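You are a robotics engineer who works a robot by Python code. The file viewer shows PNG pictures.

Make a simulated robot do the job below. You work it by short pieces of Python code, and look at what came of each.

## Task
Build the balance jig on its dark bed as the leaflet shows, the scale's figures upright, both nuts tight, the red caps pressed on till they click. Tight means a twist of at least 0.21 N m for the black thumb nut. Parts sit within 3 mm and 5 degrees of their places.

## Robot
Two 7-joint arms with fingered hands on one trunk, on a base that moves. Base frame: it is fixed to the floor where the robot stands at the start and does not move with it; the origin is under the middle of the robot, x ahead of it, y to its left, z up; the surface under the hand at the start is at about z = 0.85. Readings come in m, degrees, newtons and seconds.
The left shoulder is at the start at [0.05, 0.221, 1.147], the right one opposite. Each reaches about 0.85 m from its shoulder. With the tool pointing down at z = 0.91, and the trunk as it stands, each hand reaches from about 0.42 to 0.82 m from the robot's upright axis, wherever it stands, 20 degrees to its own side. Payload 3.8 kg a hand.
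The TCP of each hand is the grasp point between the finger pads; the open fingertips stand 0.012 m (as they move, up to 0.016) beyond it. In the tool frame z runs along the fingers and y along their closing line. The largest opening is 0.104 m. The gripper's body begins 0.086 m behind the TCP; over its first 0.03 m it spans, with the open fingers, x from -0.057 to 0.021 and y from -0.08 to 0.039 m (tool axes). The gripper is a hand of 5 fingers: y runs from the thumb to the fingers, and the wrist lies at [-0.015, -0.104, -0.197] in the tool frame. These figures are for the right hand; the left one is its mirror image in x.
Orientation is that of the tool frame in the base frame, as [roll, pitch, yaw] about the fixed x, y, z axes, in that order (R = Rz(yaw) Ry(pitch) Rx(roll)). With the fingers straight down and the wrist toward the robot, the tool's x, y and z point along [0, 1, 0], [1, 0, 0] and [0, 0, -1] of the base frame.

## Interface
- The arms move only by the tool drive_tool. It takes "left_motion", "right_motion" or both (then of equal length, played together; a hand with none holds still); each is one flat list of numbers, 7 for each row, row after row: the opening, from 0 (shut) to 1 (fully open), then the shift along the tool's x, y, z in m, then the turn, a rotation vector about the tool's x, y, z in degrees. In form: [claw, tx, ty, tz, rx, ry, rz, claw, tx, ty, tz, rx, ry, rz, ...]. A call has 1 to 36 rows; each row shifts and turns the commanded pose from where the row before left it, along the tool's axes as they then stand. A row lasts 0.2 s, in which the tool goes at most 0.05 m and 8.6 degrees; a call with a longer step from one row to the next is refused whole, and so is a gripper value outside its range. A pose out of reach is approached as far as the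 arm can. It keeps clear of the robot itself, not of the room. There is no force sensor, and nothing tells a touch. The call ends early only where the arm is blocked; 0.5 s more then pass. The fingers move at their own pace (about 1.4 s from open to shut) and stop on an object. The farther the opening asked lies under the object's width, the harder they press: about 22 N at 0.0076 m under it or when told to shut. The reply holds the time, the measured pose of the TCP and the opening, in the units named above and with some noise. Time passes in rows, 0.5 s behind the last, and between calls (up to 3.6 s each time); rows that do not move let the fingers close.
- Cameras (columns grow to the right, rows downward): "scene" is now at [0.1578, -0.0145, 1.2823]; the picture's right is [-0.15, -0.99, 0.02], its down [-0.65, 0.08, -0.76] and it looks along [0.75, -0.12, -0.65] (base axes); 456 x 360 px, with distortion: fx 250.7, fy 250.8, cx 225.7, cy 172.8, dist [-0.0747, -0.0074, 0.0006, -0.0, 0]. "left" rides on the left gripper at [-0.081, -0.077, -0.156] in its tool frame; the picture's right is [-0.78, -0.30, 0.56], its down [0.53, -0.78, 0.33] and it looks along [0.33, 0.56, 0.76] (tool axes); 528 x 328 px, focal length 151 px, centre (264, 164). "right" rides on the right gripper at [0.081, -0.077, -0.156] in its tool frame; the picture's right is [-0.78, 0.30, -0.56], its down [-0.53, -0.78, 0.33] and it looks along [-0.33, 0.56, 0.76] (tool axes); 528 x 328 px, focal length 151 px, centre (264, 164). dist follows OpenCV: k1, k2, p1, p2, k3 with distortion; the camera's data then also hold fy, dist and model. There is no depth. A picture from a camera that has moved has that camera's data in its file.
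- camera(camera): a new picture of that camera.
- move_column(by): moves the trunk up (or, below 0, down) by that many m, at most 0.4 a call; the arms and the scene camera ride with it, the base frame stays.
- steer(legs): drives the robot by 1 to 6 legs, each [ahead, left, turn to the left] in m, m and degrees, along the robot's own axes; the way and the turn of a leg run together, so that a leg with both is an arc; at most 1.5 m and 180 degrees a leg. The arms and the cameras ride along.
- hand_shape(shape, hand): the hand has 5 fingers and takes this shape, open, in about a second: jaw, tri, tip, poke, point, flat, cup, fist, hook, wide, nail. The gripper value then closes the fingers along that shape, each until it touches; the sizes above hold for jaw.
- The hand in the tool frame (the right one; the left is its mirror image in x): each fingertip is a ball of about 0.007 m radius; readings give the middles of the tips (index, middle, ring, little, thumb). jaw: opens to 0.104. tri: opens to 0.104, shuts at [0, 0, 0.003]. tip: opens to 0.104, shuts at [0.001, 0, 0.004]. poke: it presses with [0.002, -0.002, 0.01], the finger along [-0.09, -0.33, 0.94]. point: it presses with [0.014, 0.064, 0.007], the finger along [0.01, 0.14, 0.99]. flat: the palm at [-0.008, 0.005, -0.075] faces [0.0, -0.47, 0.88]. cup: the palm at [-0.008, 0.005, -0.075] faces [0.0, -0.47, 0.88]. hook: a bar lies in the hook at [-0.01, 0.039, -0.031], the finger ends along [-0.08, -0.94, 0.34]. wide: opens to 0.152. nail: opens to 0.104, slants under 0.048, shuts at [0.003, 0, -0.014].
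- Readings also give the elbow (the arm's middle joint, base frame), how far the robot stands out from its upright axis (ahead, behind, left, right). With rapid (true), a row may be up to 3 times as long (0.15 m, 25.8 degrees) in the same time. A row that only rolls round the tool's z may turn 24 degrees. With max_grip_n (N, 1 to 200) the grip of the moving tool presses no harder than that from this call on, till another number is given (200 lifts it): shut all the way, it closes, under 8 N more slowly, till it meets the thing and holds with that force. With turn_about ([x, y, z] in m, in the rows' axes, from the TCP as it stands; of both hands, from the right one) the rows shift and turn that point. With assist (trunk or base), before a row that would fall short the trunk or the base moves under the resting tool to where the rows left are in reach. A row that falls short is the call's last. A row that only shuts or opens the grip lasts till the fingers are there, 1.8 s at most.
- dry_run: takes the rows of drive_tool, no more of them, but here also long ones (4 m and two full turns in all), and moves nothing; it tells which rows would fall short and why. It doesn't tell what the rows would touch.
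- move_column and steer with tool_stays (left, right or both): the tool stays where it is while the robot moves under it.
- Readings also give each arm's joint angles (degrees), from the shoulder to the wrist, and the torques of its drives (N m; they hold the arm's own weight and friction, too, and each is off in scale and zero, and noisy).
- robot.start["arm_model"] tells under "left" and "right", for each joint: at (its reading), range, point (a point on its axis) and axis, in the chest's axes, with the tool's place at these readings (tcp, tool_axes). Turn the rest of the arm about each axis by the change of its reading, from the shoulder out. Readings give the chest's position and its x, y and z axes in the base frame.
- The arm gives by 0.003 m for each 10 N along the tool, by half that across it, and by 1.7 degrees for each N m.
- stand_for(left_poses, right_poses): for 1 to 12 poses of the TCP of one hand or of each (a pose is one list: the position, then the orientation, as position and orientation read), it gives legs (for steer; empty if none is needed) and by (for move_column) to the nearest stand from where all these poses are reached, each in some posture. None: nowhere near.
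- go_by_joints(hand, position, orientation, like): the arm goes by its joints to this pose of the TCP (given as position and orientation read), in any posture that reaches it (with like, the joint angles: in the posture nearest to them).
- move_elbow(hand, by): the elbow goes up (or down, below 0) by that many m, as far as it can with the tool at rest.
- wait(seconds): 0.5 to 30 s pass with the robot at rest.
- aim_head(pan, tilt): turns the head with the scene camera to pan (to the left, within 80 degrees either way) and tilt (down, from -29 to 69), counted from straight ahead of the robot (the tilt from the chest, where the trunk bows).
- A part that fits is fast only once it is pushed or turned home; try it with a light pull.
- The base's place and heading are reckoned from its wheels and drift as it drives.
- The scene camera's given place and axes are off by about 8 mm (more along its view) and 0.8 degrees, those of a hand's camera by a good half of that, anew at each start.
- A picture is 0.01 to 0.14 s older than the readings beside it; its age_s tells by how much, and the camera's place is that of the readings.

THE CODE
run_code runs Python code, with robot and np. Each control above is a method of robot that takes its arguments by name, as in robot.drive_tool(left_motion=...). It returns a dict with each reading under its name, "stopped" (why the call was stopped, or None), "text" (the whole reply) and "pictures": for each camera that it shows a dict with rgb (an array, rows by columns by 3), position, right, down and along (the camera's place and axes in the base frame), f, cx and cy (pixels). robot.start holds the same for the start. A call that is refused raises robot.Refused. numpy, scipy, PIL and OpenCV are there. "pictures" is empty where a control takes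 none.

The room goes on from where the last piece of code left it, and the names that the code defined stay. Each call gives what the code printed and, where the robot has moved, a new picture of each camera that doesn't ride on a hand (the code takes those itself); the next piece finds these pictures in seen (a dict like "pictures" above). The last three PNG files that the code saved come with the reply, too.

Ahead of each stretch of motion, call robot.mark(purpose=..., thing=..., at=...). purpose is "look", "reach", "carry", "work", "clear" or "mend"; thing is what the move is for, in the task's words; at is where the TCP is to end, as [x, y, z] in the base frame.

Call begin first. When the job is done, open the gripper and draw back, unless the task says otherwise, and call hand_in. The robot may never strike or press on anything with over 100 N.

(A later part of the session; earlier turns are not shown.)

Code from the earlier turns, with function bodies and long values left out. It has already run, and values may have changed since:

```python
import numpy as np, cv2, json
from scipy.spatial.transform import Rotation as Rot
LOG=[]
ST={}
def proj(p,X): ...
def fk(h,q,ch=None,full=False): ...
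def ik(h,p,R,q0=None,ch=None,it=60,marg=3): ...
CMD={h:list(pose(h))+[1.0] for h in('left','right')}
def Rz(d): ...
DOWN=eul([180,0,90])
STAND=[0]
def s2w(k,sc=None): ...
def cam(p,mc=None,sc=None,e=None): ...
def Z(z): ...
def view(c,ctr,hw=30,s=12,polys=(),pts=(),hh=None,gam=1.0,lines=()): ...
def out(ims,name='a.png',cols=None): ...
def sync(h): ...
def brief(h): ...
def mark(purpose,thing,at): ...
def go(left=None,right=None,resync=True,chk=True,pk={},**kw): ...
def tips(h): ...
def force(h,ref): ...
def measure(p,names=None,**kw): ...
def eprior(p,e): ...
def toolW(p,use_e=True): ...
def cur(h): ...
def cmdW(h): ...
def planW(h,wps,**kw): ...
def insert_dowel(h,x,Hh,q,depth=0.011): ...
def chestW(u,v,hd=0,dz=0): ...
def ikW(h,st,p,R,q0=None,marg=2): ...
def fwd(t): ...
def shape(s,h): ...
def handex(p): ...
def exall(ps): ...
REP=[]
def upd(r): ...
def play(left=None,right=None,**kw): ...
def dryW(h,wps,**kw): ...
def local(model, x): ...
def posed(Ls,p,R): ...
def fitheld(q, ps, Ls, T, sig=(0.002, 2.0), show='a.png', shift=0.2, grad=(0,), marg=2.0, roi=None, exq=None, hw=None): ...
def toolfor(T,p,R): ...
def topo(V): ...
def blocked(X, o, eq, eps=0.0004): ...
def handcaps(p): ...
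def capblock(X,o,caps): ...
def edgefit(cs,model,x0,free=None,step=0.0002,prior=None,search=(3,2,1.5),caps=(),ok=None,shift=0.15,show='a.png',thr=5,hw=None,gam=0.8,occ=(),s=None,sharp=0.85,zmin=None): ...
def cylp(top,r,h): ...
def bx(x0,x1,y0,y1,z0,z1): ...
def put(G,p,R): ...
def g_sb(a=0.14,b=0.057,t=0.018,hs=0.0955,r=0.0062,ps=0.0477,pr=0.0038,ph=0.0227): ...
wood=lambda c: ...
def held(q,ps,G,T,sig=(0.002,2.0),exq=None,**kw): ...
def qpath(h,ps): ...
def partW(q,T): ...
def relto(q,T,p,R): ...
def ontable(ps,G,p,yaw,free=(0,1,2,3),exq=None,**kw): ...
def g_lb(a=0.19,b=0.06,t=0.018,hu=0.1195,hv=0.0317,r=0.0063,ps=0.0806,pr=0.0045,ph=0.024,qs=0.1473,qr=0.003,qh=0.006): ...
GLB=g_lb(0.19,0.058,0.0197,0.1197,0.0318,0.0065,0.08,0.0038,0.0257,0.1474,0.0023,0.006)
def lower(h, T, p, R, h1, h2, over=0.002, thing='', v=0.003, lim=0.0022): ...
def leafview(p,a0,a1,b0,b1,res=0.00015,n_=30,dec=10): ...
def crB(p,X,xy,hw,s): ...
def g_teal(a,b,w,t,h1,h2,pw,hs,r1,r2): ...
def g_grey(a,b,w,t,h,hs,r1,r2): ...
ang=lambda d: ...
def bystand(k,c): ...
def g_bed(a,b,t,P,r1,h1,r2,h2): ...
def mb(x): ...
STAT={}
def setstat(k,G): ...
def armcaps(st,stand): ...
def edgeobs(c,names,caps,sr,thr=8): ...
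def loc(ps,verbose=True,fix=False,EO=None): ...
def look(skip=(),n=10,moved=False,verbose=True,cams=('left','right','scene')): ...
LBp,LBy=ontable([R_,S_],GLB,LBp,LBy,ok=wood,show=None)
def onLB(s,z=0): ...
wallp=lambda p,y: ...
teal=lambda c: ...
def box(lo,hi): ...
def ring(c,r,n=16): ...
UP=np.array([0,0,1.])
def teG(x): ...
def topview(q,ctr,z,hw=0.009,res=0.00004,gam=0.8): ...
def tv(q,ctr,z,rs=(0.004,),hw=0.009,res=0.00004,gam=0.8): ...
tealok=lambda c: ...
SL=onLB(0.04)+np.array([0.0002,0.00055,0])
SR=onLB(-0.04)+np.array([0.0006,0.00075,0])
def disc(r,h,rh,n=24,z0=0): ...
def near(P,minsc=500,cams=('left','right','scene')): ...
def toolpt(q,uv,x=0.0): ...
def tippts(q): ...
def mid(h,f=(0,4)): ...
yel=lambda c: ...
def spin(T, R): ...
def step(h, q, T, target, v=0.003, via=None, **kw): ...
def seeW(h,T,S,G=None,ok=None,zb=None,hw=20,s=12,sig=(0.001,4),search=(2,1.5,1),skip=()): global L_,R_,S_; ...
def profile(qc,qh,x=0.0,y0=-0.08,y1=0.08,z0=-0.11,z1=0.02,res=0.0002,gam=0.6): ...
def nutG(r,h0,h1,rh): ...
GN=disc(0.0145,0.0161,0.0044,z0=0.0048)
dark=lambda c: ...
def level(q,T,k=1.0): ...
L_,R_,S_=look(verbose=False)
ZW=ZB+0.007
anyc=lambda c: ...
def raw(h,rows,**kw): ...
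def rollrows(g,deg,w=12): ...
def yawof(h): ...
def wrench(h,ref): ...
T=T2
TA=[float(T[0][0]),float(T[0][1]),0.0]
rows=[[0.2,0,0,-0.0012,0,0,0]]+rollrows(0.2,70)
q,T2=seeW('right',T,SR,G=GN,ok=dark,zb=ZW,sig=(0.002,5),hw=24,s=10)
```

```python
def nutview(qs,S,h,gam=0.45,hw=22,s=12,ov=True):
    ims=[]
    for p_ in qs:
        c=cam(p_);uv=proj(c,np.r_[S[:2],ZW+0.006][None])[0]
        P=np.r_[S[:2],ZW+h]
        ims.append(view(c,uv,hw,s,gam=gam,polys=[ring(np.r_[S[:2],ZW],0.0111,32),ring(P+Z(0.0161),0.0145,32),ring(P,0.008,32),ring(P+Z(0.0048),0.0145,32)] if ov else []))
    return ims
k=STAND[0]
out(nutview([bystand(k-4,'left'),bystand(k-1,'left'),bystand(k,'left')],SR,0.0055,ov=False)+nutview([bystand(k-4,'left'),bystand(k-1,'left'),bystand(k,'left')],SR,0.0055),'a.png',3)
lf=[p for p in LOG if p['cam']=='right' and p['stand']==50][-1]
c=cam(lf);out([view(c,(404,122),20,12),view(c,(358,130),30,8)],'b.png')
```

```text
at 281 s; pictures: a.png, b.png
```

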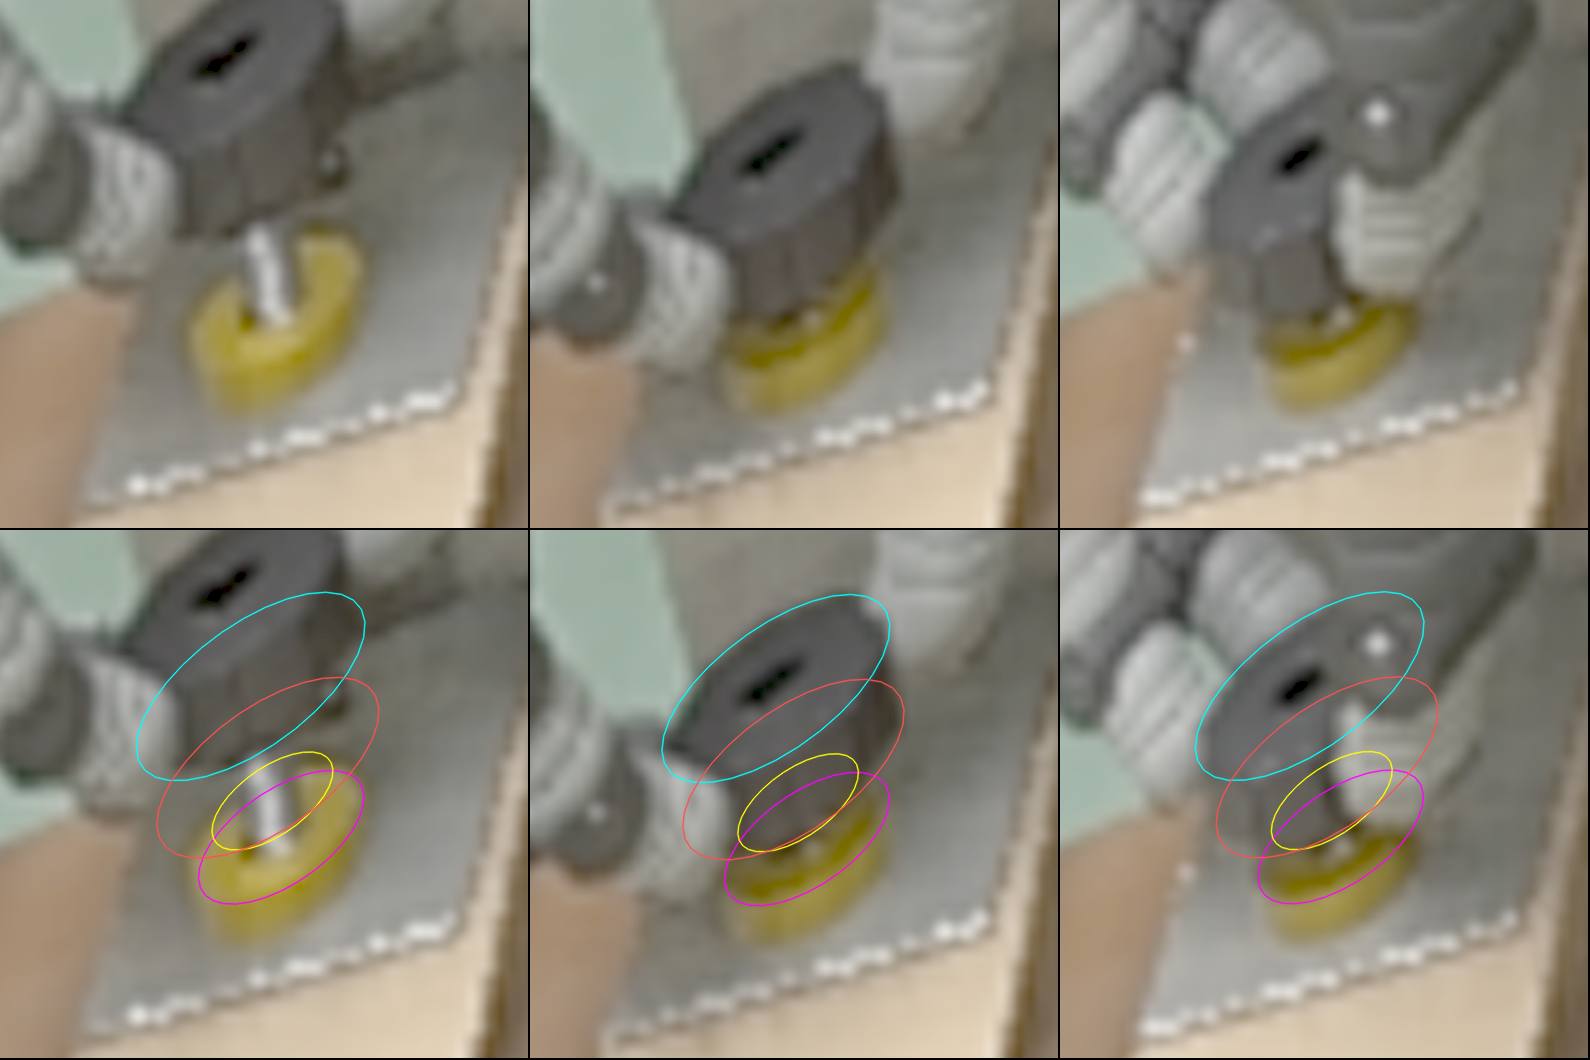

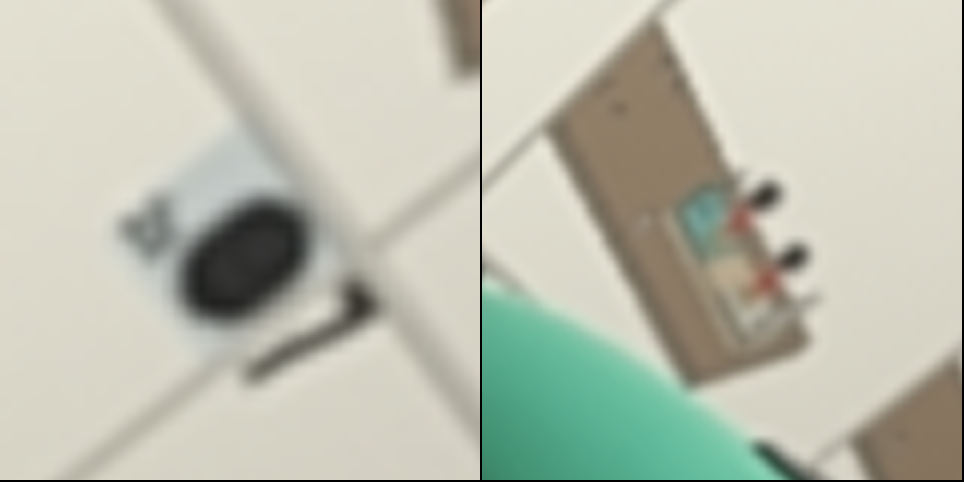

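```python
def stroke(h,S,hn,y0,y1,TA,gopen=0.36,gshut=0.2,press=0.0012,relieve=0.0015,N=14,back=20,w=12):
    # let go, swing back to y0, grip again centred on the stud, turn to y1
    ya=yawof(h);mark('work','black thumb nut',cur(h)[0])
    rows=([[gshut,0,0,-relieve,0,0,0]] if relieve else [])+[[gopen,0,0,0,0,0,0]]+rollrows(gopen,ya-y0,back)
    raw(h,rows,turn_about=TA)
    p,R=cur(h);Rv=Rz(y0)@DOWN;pt=np.r_[S[:2],ZW+hn+0.0147]-Rv@np.array(TA);d=R.T@(pt-p);e=np.degrees(Rot.from_matrix(R.T@Rv).as_rotvec())
    print('recentre mm',((pt-p)*1e3).round(1),e.round(1))
    rows=[[gopen-0.04,*d,*e],[gshut,0,0,0,0,0,0]]+([[gshut,0,0,press,0,0,0]] if press else [])+rollrows(gshut,y0-y1,w)
    raw(h,rows,turn_about=TA,max_grip_n=N);brief(h);print(ST[h+'_joint torques'],tips(h)[[0,1,4]].tolist())
SRn=SR+np.array([0,-0.0003,0]);TAr=[-0.0005,-0.0007,0.0]
stroke('right',SRn,0.0053,29,-44,TAr)
q,T2=seeW('right',(np.array([-0.0005,-0.0007,0.0145]),toolW(R_)[1].T*0+cur('right')[1].T),SR,G=GN,ok=dark,zb=ZW,sig=(0.002,2),hw=24,s=10);print(T2[0])
```

```text
recentre mm [0.9 0.9 0.8] [ 0.1  0.1 -0.2]
right W [ 0.4766 -0.1951  0.9228] yaw/tilt [  0.1  -0.3 -43.8] w 0.0224 | err mm [0. 0. 0.] deg [0. 0. 0.] q [  83   65  -80  131 -133  102  -76]
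[13.09, 1.07, 4.74, 0.37, -0.31, 0.13, 0.0] [[0.0088, 0.0177, 0.0032], [-0.0091, 0.0169, 0.0041], [0.0002, -0.0196, 0.003]]
moved mm [ 0.2 -0.2  0.3] deg [-0.56  0.46 -0.09] +- [0.4 0.6 0.6] [1.04 1.53 1.95] px [[0.03, 0.0], [-0.0, -0.01], [-0.0, -0.03]]
off mm [ 0.5 -0.6  5. ] axis [0.5 0.5]
[-0.0005 -0.0004  0.0142]
at 287 s; pictures: scene, a.png
```

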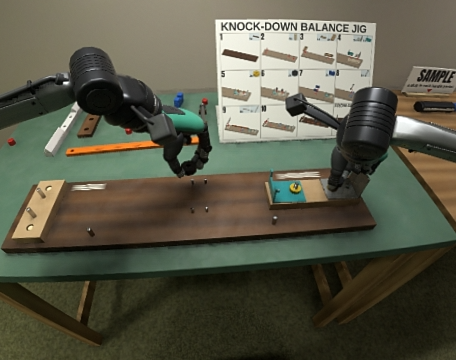

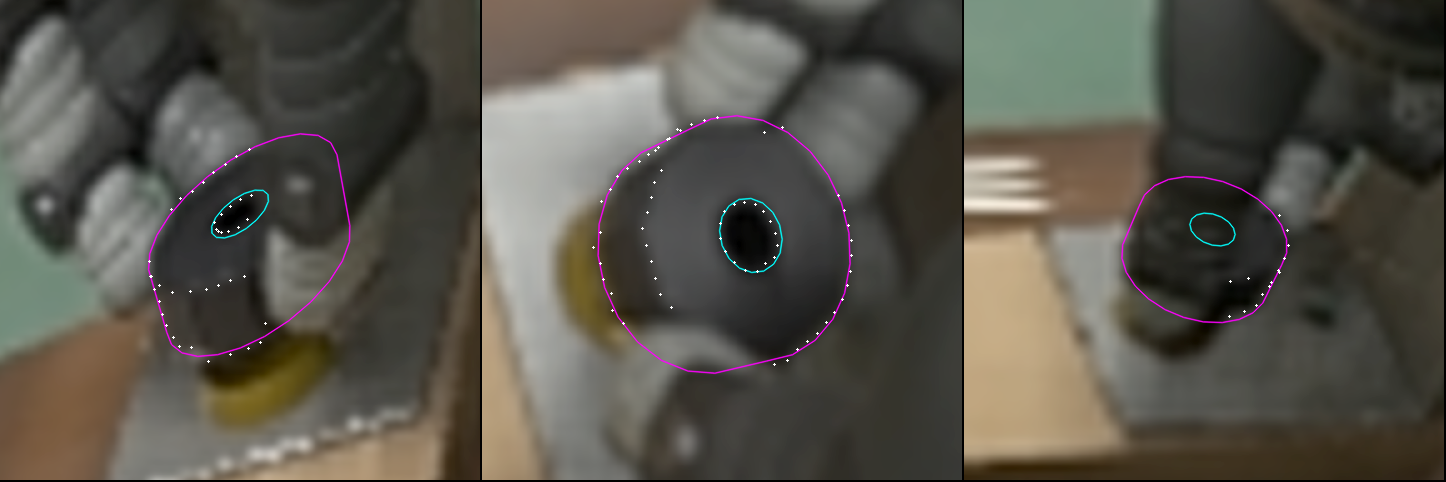

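```python
K0=STAND[0]-2
stroke('right',SRn,0.0047,30,-44,TAr,relieve=0.0008)
q,T2=seeW('right',(np.array([-0.0005,-0.0007,0.0145]),cur('right')[1].T),SR,G=GN,ok=dark,zb=ZW,sig=(0.002,2),hw=24,s=10);print(T2[0])
def sideview(qc,S,z0=-0.010,z1=0.028,hw=0.02,res=0.0001,gam=0.45,off=0.0):
    c=cam(qc);P=np.r_[S[:2],ZW];d=c['position']-P;d[2]=0;d/=np.linalg.norm(d);t=np.cross(UP,d)
    ys=np.arange(-hw,hw,res);zs=np.arange(z1,z0,-res)
    X=P+d*off+ys[None,:,None]*t+zs[:,None,None]*UP
    uv=proj(c,X.reshape(-1,3)).reshape(len(zs),len(ys),2).astype(np.float32)
    im=cv2.remap(c['rgb'],uv[...,0],uv[...,1],cv2.INTER_CUBIC);im=np.ascontiguousarray((255*(im/255.)**gam).astype(np.uint8))
    for z in np.arange(z0,z1,0.002):
        y=int((z1-z)/res);cv2.line(im,(0,y),(8,y),(255,0,0),1);cv2.putText(im,str(int(round(z*1000))),(10,y+4),0,0.35,(255,0,0),1)
        for x in range(40,im.shape[1],40): cv2.circle(im,(x,y),1,(255,255,0),-1)
    return im
out([sideview(bystand(k,'left'),SR) for k in range(K0,STAND[0]+1)],'b.png')
```

```text
recentre mm [ 0.4 -0.6  1.1] [ 0.   0.5 -0.1]
right W [ 0.4757 -0.1949  0.9219] yaw/tilt [ -0.1   0.5 -44.2] w 0.0233 | err mm [0. 0. 0.] deg [0. 0. 0.] q [  81   65  -78  130 -133  102  -76]
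[13.13, 1.48, 4.64, 0.4, -0.29, 0.32, -0.05] [[0.0096, 0.0187, 0.0039], [-0.0091, 0.0192, 0.0042], [0.0008, -0.0201, 0.0033]]
moved mm [0.7 0.1 0.2] deg [-0.56  0.33  0.  ] +- [0.4 0.6 0.6] [1.02 1.49 1.95] px [[0.02, -0.0], [-0.01, -0.0], [-0.0, -0.03]]
off mm [ 1.3 -0.5  4.8] axis [0.1 0.6]
[ 0.0001 -0.0003  0.0143]
at 293 s; pictures: scene, a.png, b.png
```

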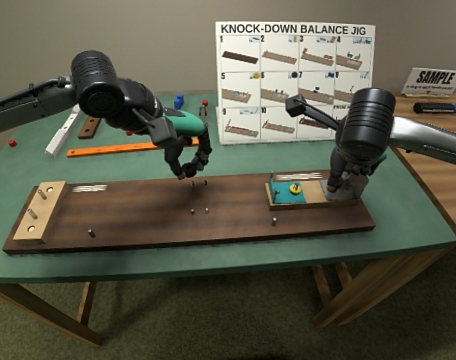

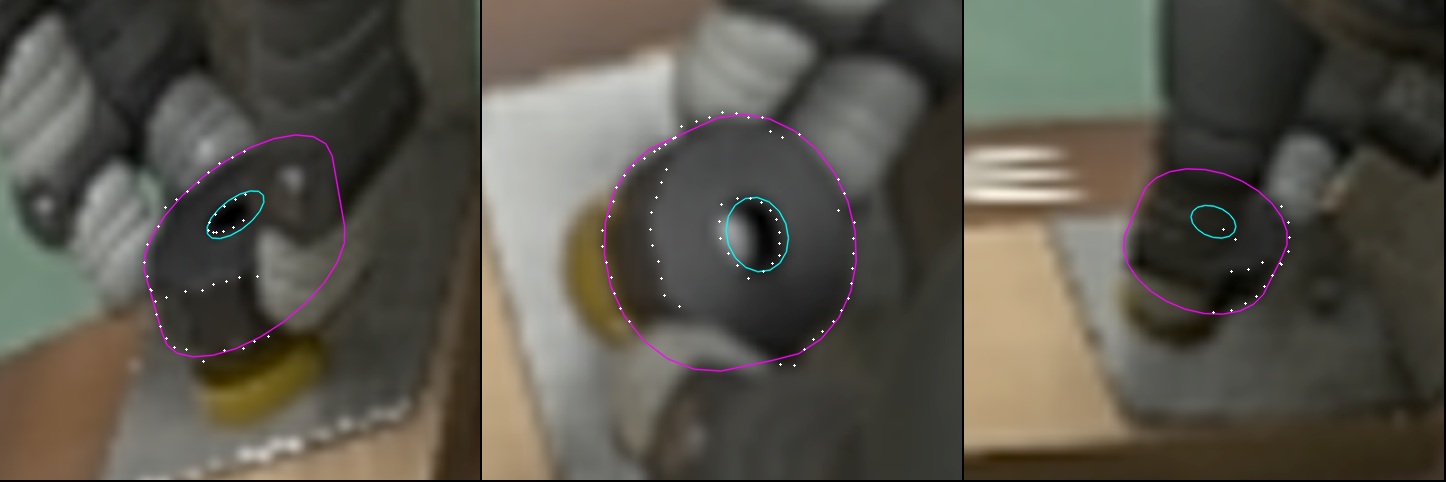

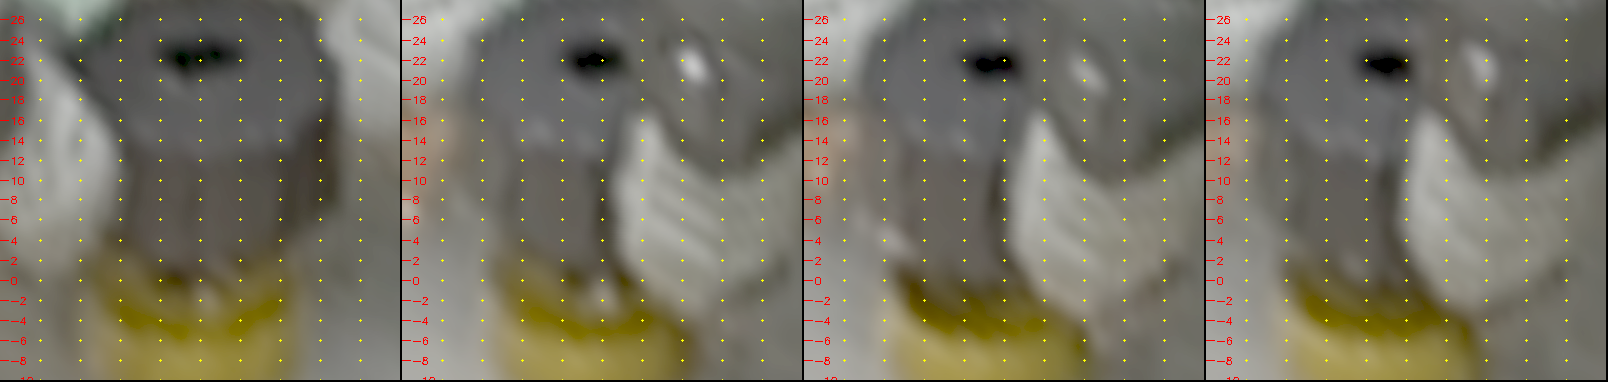

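```python
def circle(h,S,ztop,a0,turns,R,tt,r=0.0097,over=0.004,pitch=0.00125,da=30):
    n=int(round(turns*360/da));P=[]
    for i in range(1,n+1):
        a=np.radians(a0-i*da);P.append(np.r_[S[:2]+r*np.array([np.cos(a),np.sin(a)]),ztop+0.0065-over-pitch*i*da/360]-R@tt)
    return P
def playW(h,P,R,g,start=None,**kw):
    # P are points in the table frame; played as shifts from 'start' (the point now commanded)
    p0=start;rows=[]
    for p in P: rows.append([g,*(R.T@(p-p0)),0,0,0]);p0=p
    for i in range(0,len(rows),36): raw(h,rows[i:i+36],**kw)
mark('work','black thumb nut',cur('right')[0]+Z(0.01))
raw('right',[[0.2,0,0,-0.0008,0,0,0],[0.4,0,0,0,0,0,0]])
tt=tips('right')[4];print(tt)
Rs=Rz(18)@DOWN;zt=ZW+0.0213;a0=198;p,R=cur('right')
ps=np.r_[SRn[:2]+0.0097*np.array([np.cos(np.radians(a0)),np.sin(np.radians(a0))]),zt+0.0065]-Rs@tt
go(right=[(p+Z(0.012),Rz(-20)@DOWN),(p+Z(0.018),Rz(0)@DOWN),(ps+Z(0.004),Rs)],pk=dict(v=0.01,w=8,blend=0.004))
L_,R_,S_=look(verbose=False)
NR,_=ontable([L_,R_,S_],GN,np.r_[SRn[:2],ZW+0.0048],0,free=(0,1,2),search=(2,1.5,1),s=10,hw=24,ok=dark,exq=[R_]);print((NR-np.r_[SR[:2],ZW])*1e3)
print(((tippts(R_)[4]-NR)*1e3).round(1))
```

```text
[-0.0008 -0.029   0.0032]
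right W [ 0.4918 -0.1879  0.939 ] yaw/tilt [-0.2 -0.5 18. ] w 0.0404 | err mm [-1.2 -0.3  0.7] deg [-0.1 -0.5  0. ] q [  80   82  -74  128 -113   58 -147]
pos [ 0.4764 -0.1944  0.9082] yaw 0.0 moved mm [ 1.5 -0.1  0.1] 0.0 +- [0.3 0.3 0.5] px [[0.0, 0.01], [-0.03, -0.0], [0.04, -0.05]]
[ 1.4822 -0.3924  4.916 ]
[-10.3  -2.7  27.3]
at 297 s; pictures: scene, a.png
```

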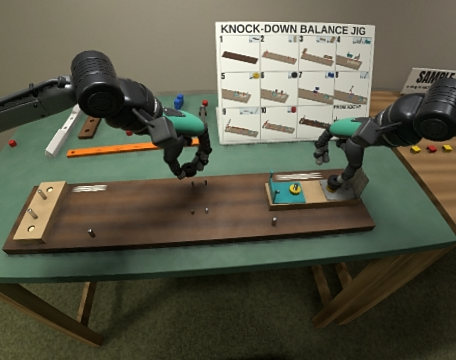

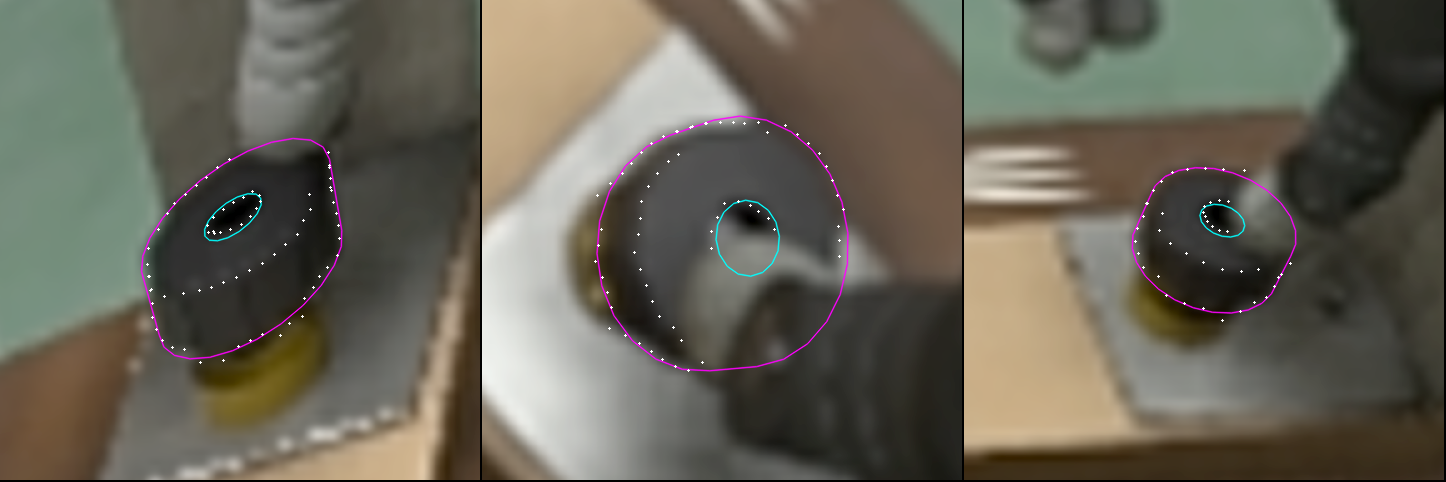

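```python
p,R=cur('right');zt=NR[2]+0.0161;ref=dict(ST);tt=tips('right')[4]
p1=np.r_[NR[:2]+0.0097*np.array([np.cos(np.radians(a0)),np.sin(np.radians(a0))]),zt+0.0065]-R@tt
mark('work','black thumb nut',p1)
P=[p1,p1-Z(0.0035)]+circle('right',NR,zt,a0,1.5,R,tt,over=0.0035)
playW('right',P,R,0.4,start=p);brief('right');print('cmd',P[-1],force('right',ref)[0].round(1),tips('right')[4])
L_,R_,S_=look(verbose=False)
NR2,_=ontable([L_,R_,S_],GN,NR-Z(0.001),0,free=(0,1,2),search=(3,2,1.5,1),s=10,hw=24,ok=dark,exq=[R_]);print((NR2-np.r_[SR[:2],ZW])*1e3)
print(((tippts(R_)[4]-NR2)*1e3).round(1))
out([sideview(bystand(k,'left'),SR) for k in range(STAND[0]-2,STAND[0]+1)],'b.png')
```

```text
right W [ 0.5137 -0.1826  0.9359] yaw/tilt [-0.1 -0.2 18. ] w 0.0497 | err mm [0. 0. 0.] deg [0. 0. 0.] q [  84   77  -78  123 -113   58 -147]
cmd [ 0.5129 -0.1817  0.9289] [ 1.9  4.7 -9.5] [ 0.0007 -0.0382  0.0044]
pos [ 0.4748 -0.1942  0.9076] yaw 0.0 moved mm [-1.6  0.3  0.5] 0.0 +- [0.3 0.3 0.6] px [[0.06, -0.0], [0.02, -0.02], [-0.02, -0.01]]
[-0.0914 -0.1223  4.3697]
[ 1.2 -0.5 23.7]
at 301 s; pictures: scene, a.png, b.png
```

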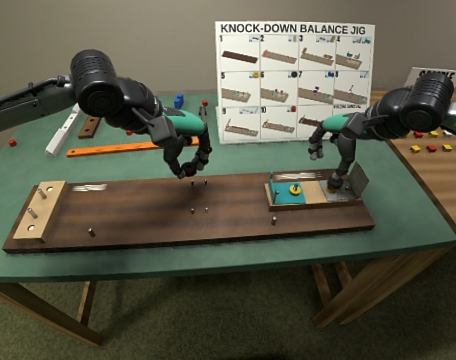

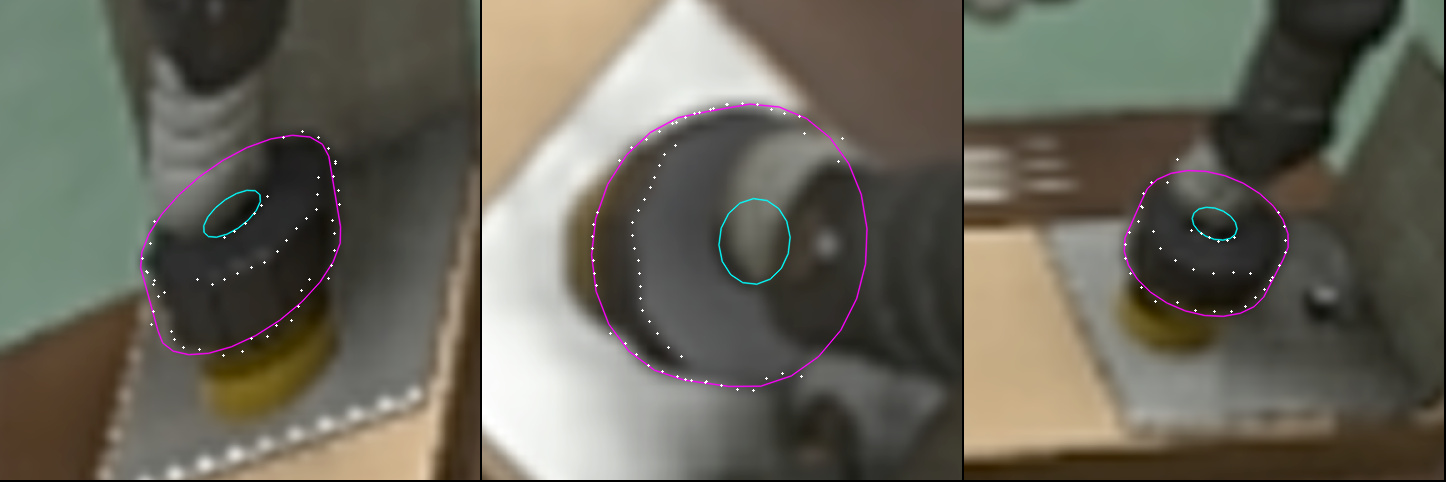

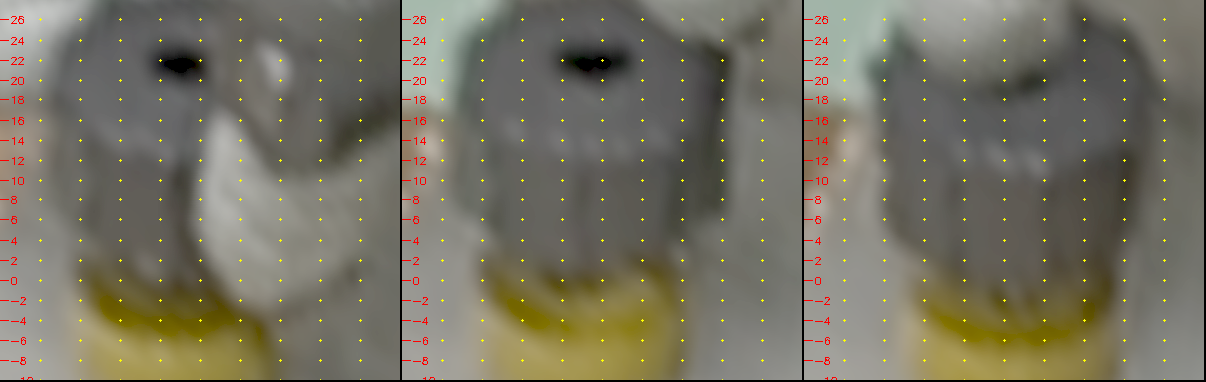

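```python
def yawrange(h,S,st,q0,y0=0,hd=0,dz=0,marg=5,z=0.921,lim=(-170,100)):
    ch=chestW(*st,hd,dz);p=np.r_[S[:2],z];q,e=ik(h,p,Rz(y0)@DOWN,q0,ch,marg=marg,it=100)
    if e>1e-3: return None
    res=[]
    for sgn in(1,-1):
        qq=q.copy();y=y0
        while lim[0]<y<lim[1]:
            q2,e=ik(h,p,Rz(y+5*sgn)@DOWN,qq,ch,marg=marg)
            if e>1e-3 or np.abs(q2-qq)[:3].max()>6: break
            qq=q2;y+=5*sgn
        res.append((y,qq.round().astype(int).tolist()))
    return res
q0=ST['right_joint angles']
for dz in(0,0.1,0.2):
    for st in[(0.027,0.059),(0.027,-0.06),(0.027,-0.15),(-0.06,-0.06),(-0.06,-0.15)]:
        print(dz,st,yawrange('right',SR,st,q0,y0=10,dz=dz))
q0=ST['left_joint angles']
for dz in(0,0.1,0.2):
    for st in[(0.027,0.059),(0.027,-0.06),(0.027,-0.15),(0.027,-0.25),(-0.06,-0.15)]:
        print('L',dz,st,yawrange('left',SL,st,q0,y0=-50,dz=dz,lim=(-200,100)))
```

```text
0 (0.027, 0.059) [(30, [82, 86, -79, 127, -102, 51, -166]), (-55, [83, 61, -79, 127, -131, 110, -66])]
0 (0.027, -0.06) [(45, [84, 68, -80, 126, -105, 55, -164]), (-35, [83, 44, -80, 127, -134, 110, -72])]
0 (0.027, -0.15) [(55, [85, 51, -81, 120, -107, 57, -164]), (-170, [109, 12, -111, 70, -48, 103, 44])]
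0 (-0.06, -0.06) [(40, [85, 56, -79, 108, -104, 56, -167]), (-170, [111, 6, -131, 44, -41, 110, 18])]
0 (-0.06, -0.15) [(45, [86, 42, -80, 103, -109, 58, -163]), (-130, [111, -12, -134, 40, -51, 110, -11])]
0.1 (0.027, 0.059) [(30, [74, 82, -88, 122, -117, 38, -161]), (-70, [70, 53, -82, 117, -139, 110, -50])]
0.1 (0.027, -0.06) [(45, [79, 65, -92, 121, -119, 42, -161]), (-170, [89, 26, -97, 75, -72, 105, 40])]
0.1 (0.027, -0.15) [(55, [82, 50, -94, 116, -118, 44, -162]), (-35, [68, 25, -83, 112, -151, 110, -68])]
0.1 (-0.06, -0.06) [(40, [80, 54, -88, 103, -112, 43, -166]), (-170, [91, 6, -107, 34, -68, 110, 18])]
0.1 (-0.06, -0.15) [(45, [81, 41, -89, 99, -116, 46, -161]), (-130, [92, -12, -115, 28, -79, 110, -11])]
0.2 (0.027, 0.059) [(35, [73, 74, -101, 110, -123, 23, -163]), (5, [61, 72, -91, 117, -158, 44, -109])]
0.2 (0.027, -0.06) None
0.2 (0.027, -0.15) [(60, [96, 37, -127, 103, -124, 18, -150]), (-170, [70, 5, -82, 50, -94, 106, 37])]
0.2 (-0.06, -0.06) [(40, [76, 48, -99, 92, -118, 30, -162]), (-140, [73, -7, -74, 17, -125, 108, -16])]
0.2 (-0.06, -0.15) [(45, [77, 36, -99, 88, -122, 33, -158]), (-110, [70, -18, -68, 18, -148, 105, -33])]
L 0 (0.027, 0.059) [(35, [93, -17, -90, 72, 52, -110, 118]), (-150, [90, -18, -77, 34, 110, -97, -96])]
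L 0 (0.027, -0.06) [(90, [111, -10, -110, 71, 101, -110, 165]), (-200, [104, -9, -108, 49, 129, -110, -143])]
L 0 (0.027, -0.15) [(90, [115, 7, -112, 90, 99, -107, 167]), (-200, [104, 10, -103, 69, 123, -110, -140])]
L 0 (0.027, -0.25) [(95, [114, 25, -112, 102, 93, -109, 167]), (-200, [106, 26, -106, 81, 120, -110, -146])]
L 0 (-0.06, -0.15) [(100, [109, -2, -113, 59, 97, -110, 156]), (-155, [92, 5, -80, 37, 111, -110, -117])]
L 0.1 (0.027, 0.059) [(35, [73, -18, -87, 67, 31, -107, 114]), (-140, [81, -14, -84, 37, 109, -83, -93])]
L 0.1 (0.027, -0.06) [(90, [92, -10, -106, 66, 82, -110, 166]), (-200, [86, -11, -96, 41, 106, -110, -145])]
L 0.1 (0.027, -0.15) [(35, [69, 24, -84, 111, 29, -110, 112]), (-200, [87, 9, -96, 63, 105, -109, -143])]
L 0.1 (0.027, -0.25) [(90, [93, 27, -104, 100, 72, -110, 164]), (-200, [87, 26, -95, 76, 102, -110, -147])]
L 0.1 (-0.06, -0.15) [(100, [90, -3, -102, 53, 75, -110, 155]), (-155, [85, -2, -86, 24, 109, -103, -128])]
L 0.2 (0.027, 0.059) [(25, [59, -17, -88, 61, 15, -93, 105]), (-130, [73, -18, -90, 26, 111, -72, -96])]
L 0.2 (0.027, -0.06) [(100, [71, -16, -94, 44, 58, -110, 164]), (-175, [76, -15, -100, 23, 110, -96, -137])]
L 0.2 (0.027, -0.15) [(50, [49, 15, -75, 94, 10, -109, 115]), (-200, [80, 1, -105, 49, 104, -99, -152])]
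L 0.2 (0.027, -0.25) [(60, [47, 30, -71, 102, 15, -110, 120]), (-200, [81, 19, -104, 64, 100, -99, -154])]
L 0.2 (-0.06, -0.15) [(100, [64, -13, -62, 33, 20, -108, 140]), (-130, [75, 3, -85, 25, 112, -84, -114])]
at 301 s; pictures: none, as the robot has not moved
```

```python
import re,ast
def rep(t,k):
    m=re.search(re.escape(k)+r': (.*)',t);return ast.literal_eval(m.group(1)) if m else None
for t in REP[-16:]:
    if rep(t,'right_joint torques'): print(rep(t,'time'),rep(t,'right_width'),np.round(rep(t,'right_joint angles')),rep(t,'right_joint torques'))
def axesW(h,q):
    pp,RR,pts,axs=fk(h,q,None,True);A,t=s2w(STAND[0]);return (A@axs.T).T,(A@np.cross(axs,pp-pts).T).T
a,b=axesW('right',[81,65,-78,130,-133,102,-76]);print(a.round(2)[4:],b.round(3)[4:])
a,b=axesW('right',[80,86,-74,129,-104,54,-160]);print(a.round(2)[4:],b.round(3)[4:])
vals=[[p['st']['right_joint torques'],p['st']['left_joint torques']] for p in LOG[-3:] if 'right_joint torques' in p['st']];print(vals)
```

```text
267.0 0.0221 [  87.   96.  -74.  114. -105.   62. -148.] [9.14, 2.02, 6.13, -0.28, -0.11, -0.58, 0.02]
268.3 0.024 [  87.   96.  -74.  114. -105.   62. -148.] [9.06, 1.96, 6.08, -0.37, -0.1, -0.58, 0.01]
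270.0 0.0224 [  87.   96.  -74.  114. -105.   62. -148.] [9.16, 1.99, 6.1, -0.23, -0.09, -0.58, 0.0]
273.7 0.0225 [  80.   86.  -74.  129. -104.   54. -160.] [10.3, 2.33, 5.57, 0.12, -0.02, -0.65, 0.06]
274.6 0.024 [  80.   86.  -74.  129. -105.   53. -160.] [10.35, 2.38, 5.63, 0.42, 0.0, -0.63, 0.03]
275.9 0.024 [  79.   86.  -75.  129. -105.   53. -160.] [10.17, 3.13, 5.57, 0.45, -0.02, -0.61, 0.02]
277.2 0.0236 [  78.   86.  -75.  129. -106.   52. -160.] [10.13, 2.84, 5.49, 0.49, 0.04, -0.57, 0.01]
278.5 0.0239 [  78.   86.  -75.  128. -107.   52. -160.] [7.73, 2.17, 3.84, 0.25, 0.03, -0.25, -0.01]
280.6 0.0218 [  83.   66.  -80.  131. -134.  102.  -76.] [11.61, 1.61, 4.08, -0.11, -0.27, 0.33, 0.01]
283.4 0.038 [  80.   86.  -77.  128. -104.   51. -164.] [9.93, 2.49, 5.46, 0.22, 0.01, -0.73, 0.06]
286.9 0.0224 [  83.   65.  -80.  131. -133.  102.  -76.] [13.09, 1.07, 4.74, 0.37, -0.31, 0.13, 0.0]
289.6 0.0376 [  81.   86.  -77.  128. -104.   51. -165.] [9.79, 2.54, 5.77, 0.18, 0.08, -0.69, 0.0]
292.6 0.0233 [  81.   65.  -78.  130. -133.  102.  -76.] [13.13, 1.48, 4.64, 0.4, -0.29, 0.32, -0.05]
294.5 0.0404 [  81.   65.  -78.  130. -133.  102.  -77.] [13.16, 1.55, 5.05, 0.61, -0.35, 0.14, 0.03]
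296.8 0.0404 [  80.   82.  -74.  128. -113.   58. -147.] [11.45, 2.44, 5.81, 0.41, -0.1, -0.65, 0.04]
301.3 0.0497 [  84.   77.  -78.  123. -113.   58. -147.] [7.3, 0.15, 2.65, 1.4, 0.56, -0.75, 0.26]
[[ 0.44  0.9   0.03]
 [-0.72  0.37 -0.58]
 [ 0.43 -0.41 -0.8 ]] [[-0.176  0.089 -0.103]
 [-0.109 -0.193  0.011]
 [ 0.033  0.017  0.009]]
[[ 0.73  0.68 -0.01]
 [-0.67  0.72 -0.21]
 [ 0.54  0.27 -0.8 ]] [[-0.133  0.144 -0.015]
 [-0.129 -0.149 -0.103]
 [-0.005  0.037  0.009]]
[[[7.3, 0.15, 2.65, 1.4, 0.56, -0.75, 0.26], [14.52, 0.62, 8.25, -0.77, -0.14, 0.87, -0.27]], [[7.3, 0.15, 2.65, 1.4, 0.56, -0.75, 0.26], [14.52, 0.62, 8.25, -0.77, -0.14, 0.87, -0.27]], [[7.3, 0.15, 2.65, 1.4, 0.56, -0.75, 0.26], [14.52, 0.62, 8.25, -0.77, -0.14, 0.87, -0.27]]]
at 301 s; pictures: none, as the robot has not moved
```

```python
mark('reach','black thumb nut',np.r_[SR[:2],ZW+0.019])
raw('right',[[0.4,0,0,-0.006,0,0,0],[0.4,0,0,-0.005,0,0,0]])
p,R=cur('right');print(p,tips('right')[4])
Rg=Rz(30)@DOWN;SRn=SR+np.array([0.0004,-0.0003,0])
pg=np.r_[SRn[:2],ZW+0.0044+0.0147]-Rg@np.array(TAr)
go(right=[(np.r_[pg[:2],p[2]],Rg,0.4),(pg,Rg,0.36)],pk=dict(v=0.012,blend=0.005))
L_,R_,S_=look(verbose=False)
NR,_=ontable([L_,R_,S_],GN,np.r_[SRn[:2],ZW+0.0044],0,free=(0,1,2),search=(2,1.5,1),s=10,hw=24,ok=dark,exq=[R_]);print((NR-np.r_[SR[:2],ZW])*1e3)
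pw,Rw=toolW(R_);print(Rw.T@(NR-pw))
```

```text
[ 0.5134 -0.183   0.9398] [ 0.0013 -0.0266  0.0037]
right W [ 0.4749 -0.192   0.9234] yaw/tilt [ 0.1 -0.2 30.3] w 0.0359 | err mm [-0.8  1.6  1.1] deg [ 0.1 -0.1  0.3] q [  81   86  -78  127 -103   50 -166]
pos [ 0.477  -0.1934  0.9083] yaw 0.0 moved mm [1.7 0.9 0.7] 0.0 +- [0.3 0.3 0.4] px [[0.06, 0.02], [0.02, -0.05], [0.06, -0.0]]
[2.0981 0.598  5.0542]
[-0.0023  0.0004  0.0157]
at 304 s; pictures: scene, a.png
```

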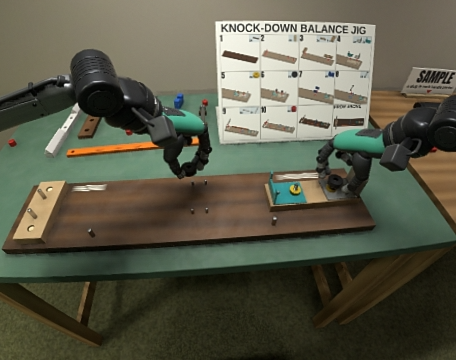

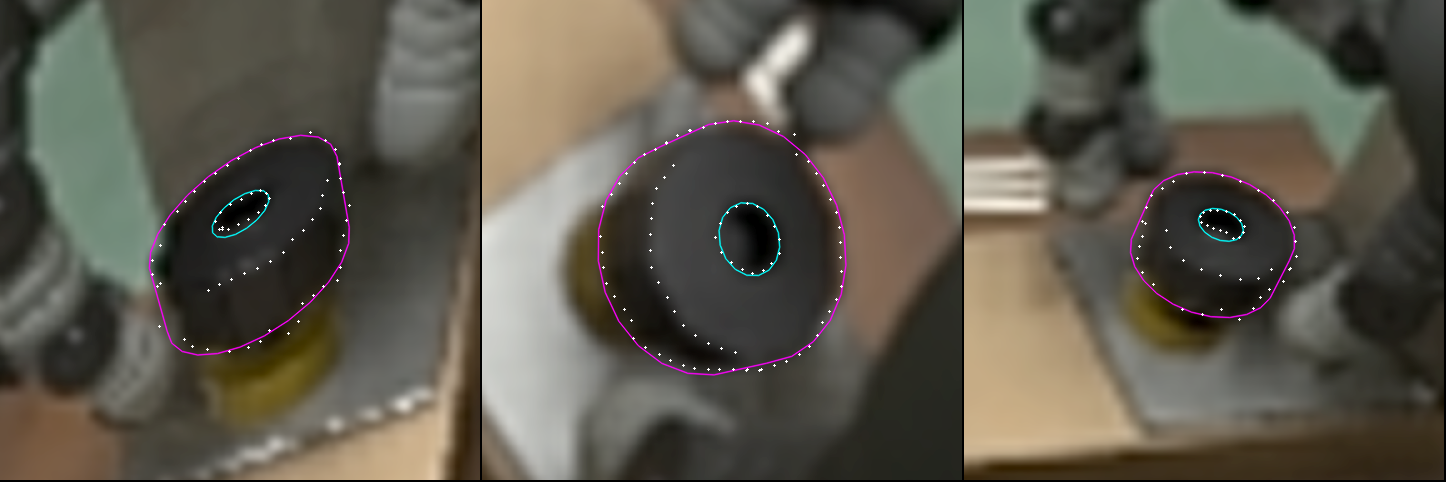

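```python
def twist(h,ref): F,M=wrench(h,ref);return F.round(1),round(-M[2],2)
def strokes(h,n,deg,TA,first=None,dz=0.00025,gopen=0.35,gshut=0.2,N=14,w=15,back=20,press=0.0,stop=0.17):
    mark('work','black thumb nut',cur(h)[0])
    for i in range(n):
        if i==0 and first is not None: rows=first
        else: rows=[[gopen,0,0,0,0,0,0]]+rollrows(gopen,-deg,back)+([[gopen-0.02,0,0,dz,0,0,0]] if dz else [])
        rows=rows+[[gshut,0,0,0,0,0,0]]+rollrows(gshut,deg,w)
        r=raw(h,rows,turn_about=TA,max_grip_n=N);t=ST[h+'_joint torques']
        print(i,'t',ST['time'],'yaw',round(yawof(h),1),(cur(h)[0]*1e3).round(1),'w',ST[h+'_width'],t)
        if r['stopped'] or abs(t[6]-J7[h])>stop: break
J7={'right':0.0}
p,R=cur('right');d=R.T@(np.r_[(NR[:2]+SRn[:2])/2,ZW+0.005+0.0140]-R@np.array(TAr)-p);print(d)
strokes('right',5,74,TAr,first=[[0.33,*d,0,0,0]])
L_,R_,S_=look(verbose=False,skip=('lb','teal','grey'))
NR2,_=ontable([L_,R_,S_],GN,np.r_[SRn[:2],ZW+0.004],0,free=(0,1,2),search=(3,2,1.5,1),s=10,hw=24,ok=dark,exq=[R_]);print((NR2-np.r_[SR[:2],ZW])*1e3)
out([sideview(bystand(k,'left'),SR) for k in (K0+1,K0+3,STAND[0]-1,STAND[0])],'b.png')
```

```text
[-0.0018  0.0002  0.0017]
0 t 306.5 yaw -44.0 [ 477.7 -194.5  922.4] w 0.0225 [13.89, 1.13, 5.27, 0.55, -0.39, 0.18, 0.02]
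1 t 311.5 yaw -43.9 [ 477.2 -193.9  920.9] w 0.0235 [13.98, 1.68, 5.29, 0.28, -0.47, 0.36, -0.04]
2 t 317.3 yaw -44.0 [ 477.3 -194.1  921. ] w 0.0235 [13.1, 0.98, 5.29, 1.07, -0.21, 0.1, -0.01]
3 t 322.3 yaw -43.9 [ 477.8 -195.5  921.2] w 0.0249 [12.88, 1.49, 4.78, 0.5, -0.18, 0.35, -0.06]
4 t 327.8 yaw -44.1 [ 476.6 -194.1  921.3] w 0.0246 [13.34, 1.5, 4.98, 0.81, -0.17, 0.36, -0.07]
pos [ 0.4742 -0.1967  0.907 ] yaw 0.0 moved mm [-1.1 -2.3 -0.2] 0.0 +- [0.3 0.6 0.7] px [[-0.02, 0.02], [0.02, 0.02], [-0.0, -0.02]]
[-0.677  -2.6455  3.811 ]
at 328 s; pictures: scene, a.png, b.png
```

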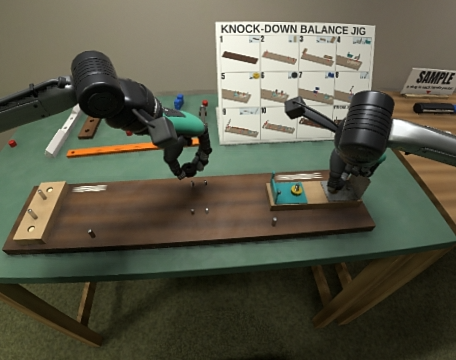

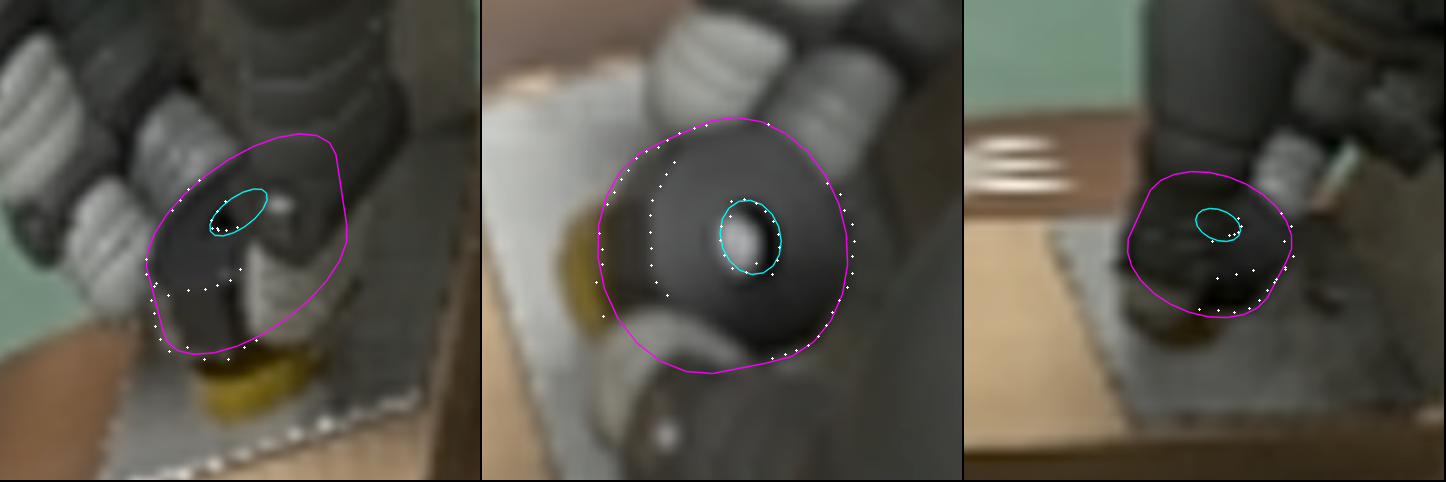

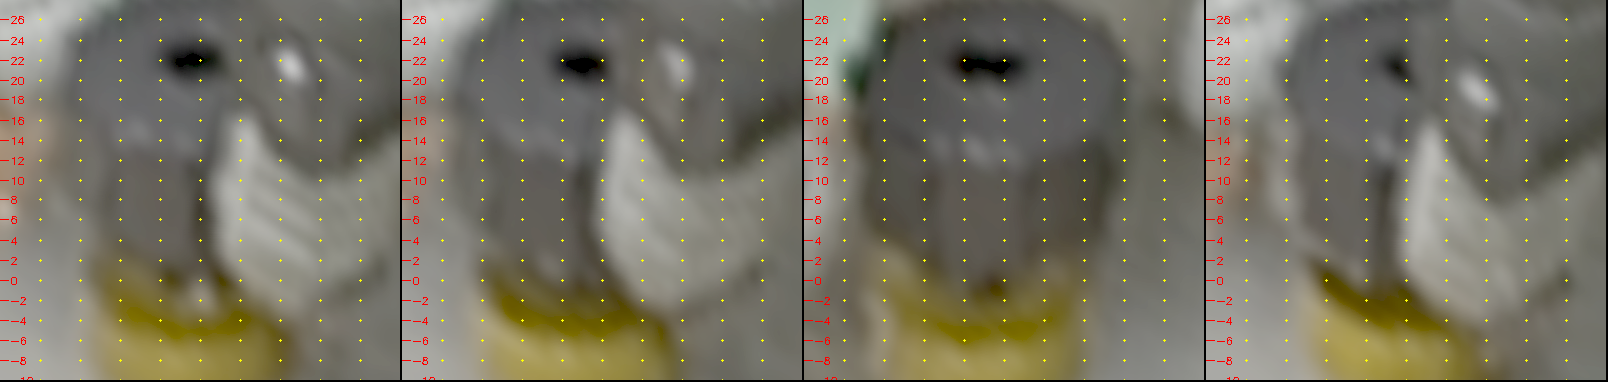

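```python
for k in('lb','teal','grey'): STAT.pop(k,None)
L_,R_,S_=look()
print(tips('right')[[0,1,4]])
LBp2,LBy2=ontable([L_,R_,S_],GLB,LBp+np.array([0,-0.001,0]),LBy,free=(0,1,3),search=(3,2,1.5,1),show='b.png')
NR2,_=ontable([L_,R_,S_],GN,NR2,0,free=(0,1,2),search=(2,1.5,1),s=10,hw=24,ok=dark,exq=[R_]);print((NR2-np.r_[SR[:2],ZW])*1e3)
pw,Rw=toolW(R_);print('tool',pw,'nut in tool',Rw.T@(NR2-pw))
LBnom=np.array([0.4754,-0.1553]);print('block-nominal',(LBp2[:2]-LBnom)*1e3,LBy2-90.34)
```

```text
stand 77 base [0.0273 0.0586]
  left pts 0 edges 272 med 0.15 tcp off [-0.2 -0.5  0. ]
  right pts 0 edges 90 med 0.15 tcp off [-0.8 -0.1 -0.7]
  scene pts 1 edges 504 med 0.14
[[ 0.0077  0.0161  0.0026]
 [-0.0089  0.0177  0.0046]
 [ 0.0003 -0.0202  0.0019]]
pos [ 0.4747 -0.157   0.8937] yaw 88.83 moved mm [ 0.1 -1.2  0. ] -0.77 +- [ 0.1  0.1 67.1] px [[-0.03, 0.21], [0.06, -0.03], [-0.07, 0.03]]
pos [ 0.4742 -0.1968  0.907 ] yaw 0.0 moved mm [-0.  -0.1 -0. ] 0.0 +- [0.3 0.6 0.7] px [[-0.02, 0.02], [0.02, 0.02], [-0.0, -0.02]]
[-0.7098 -2.7529  3.801 ]
tool [ 0.4767 -0.195   0.9209] nut in tool [-0.003  -0.0006  0.0139]
block-nominal [-0.6938 -1.7137] -1.509935431015677
at 328 s; pictures: b.png, a.png
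```

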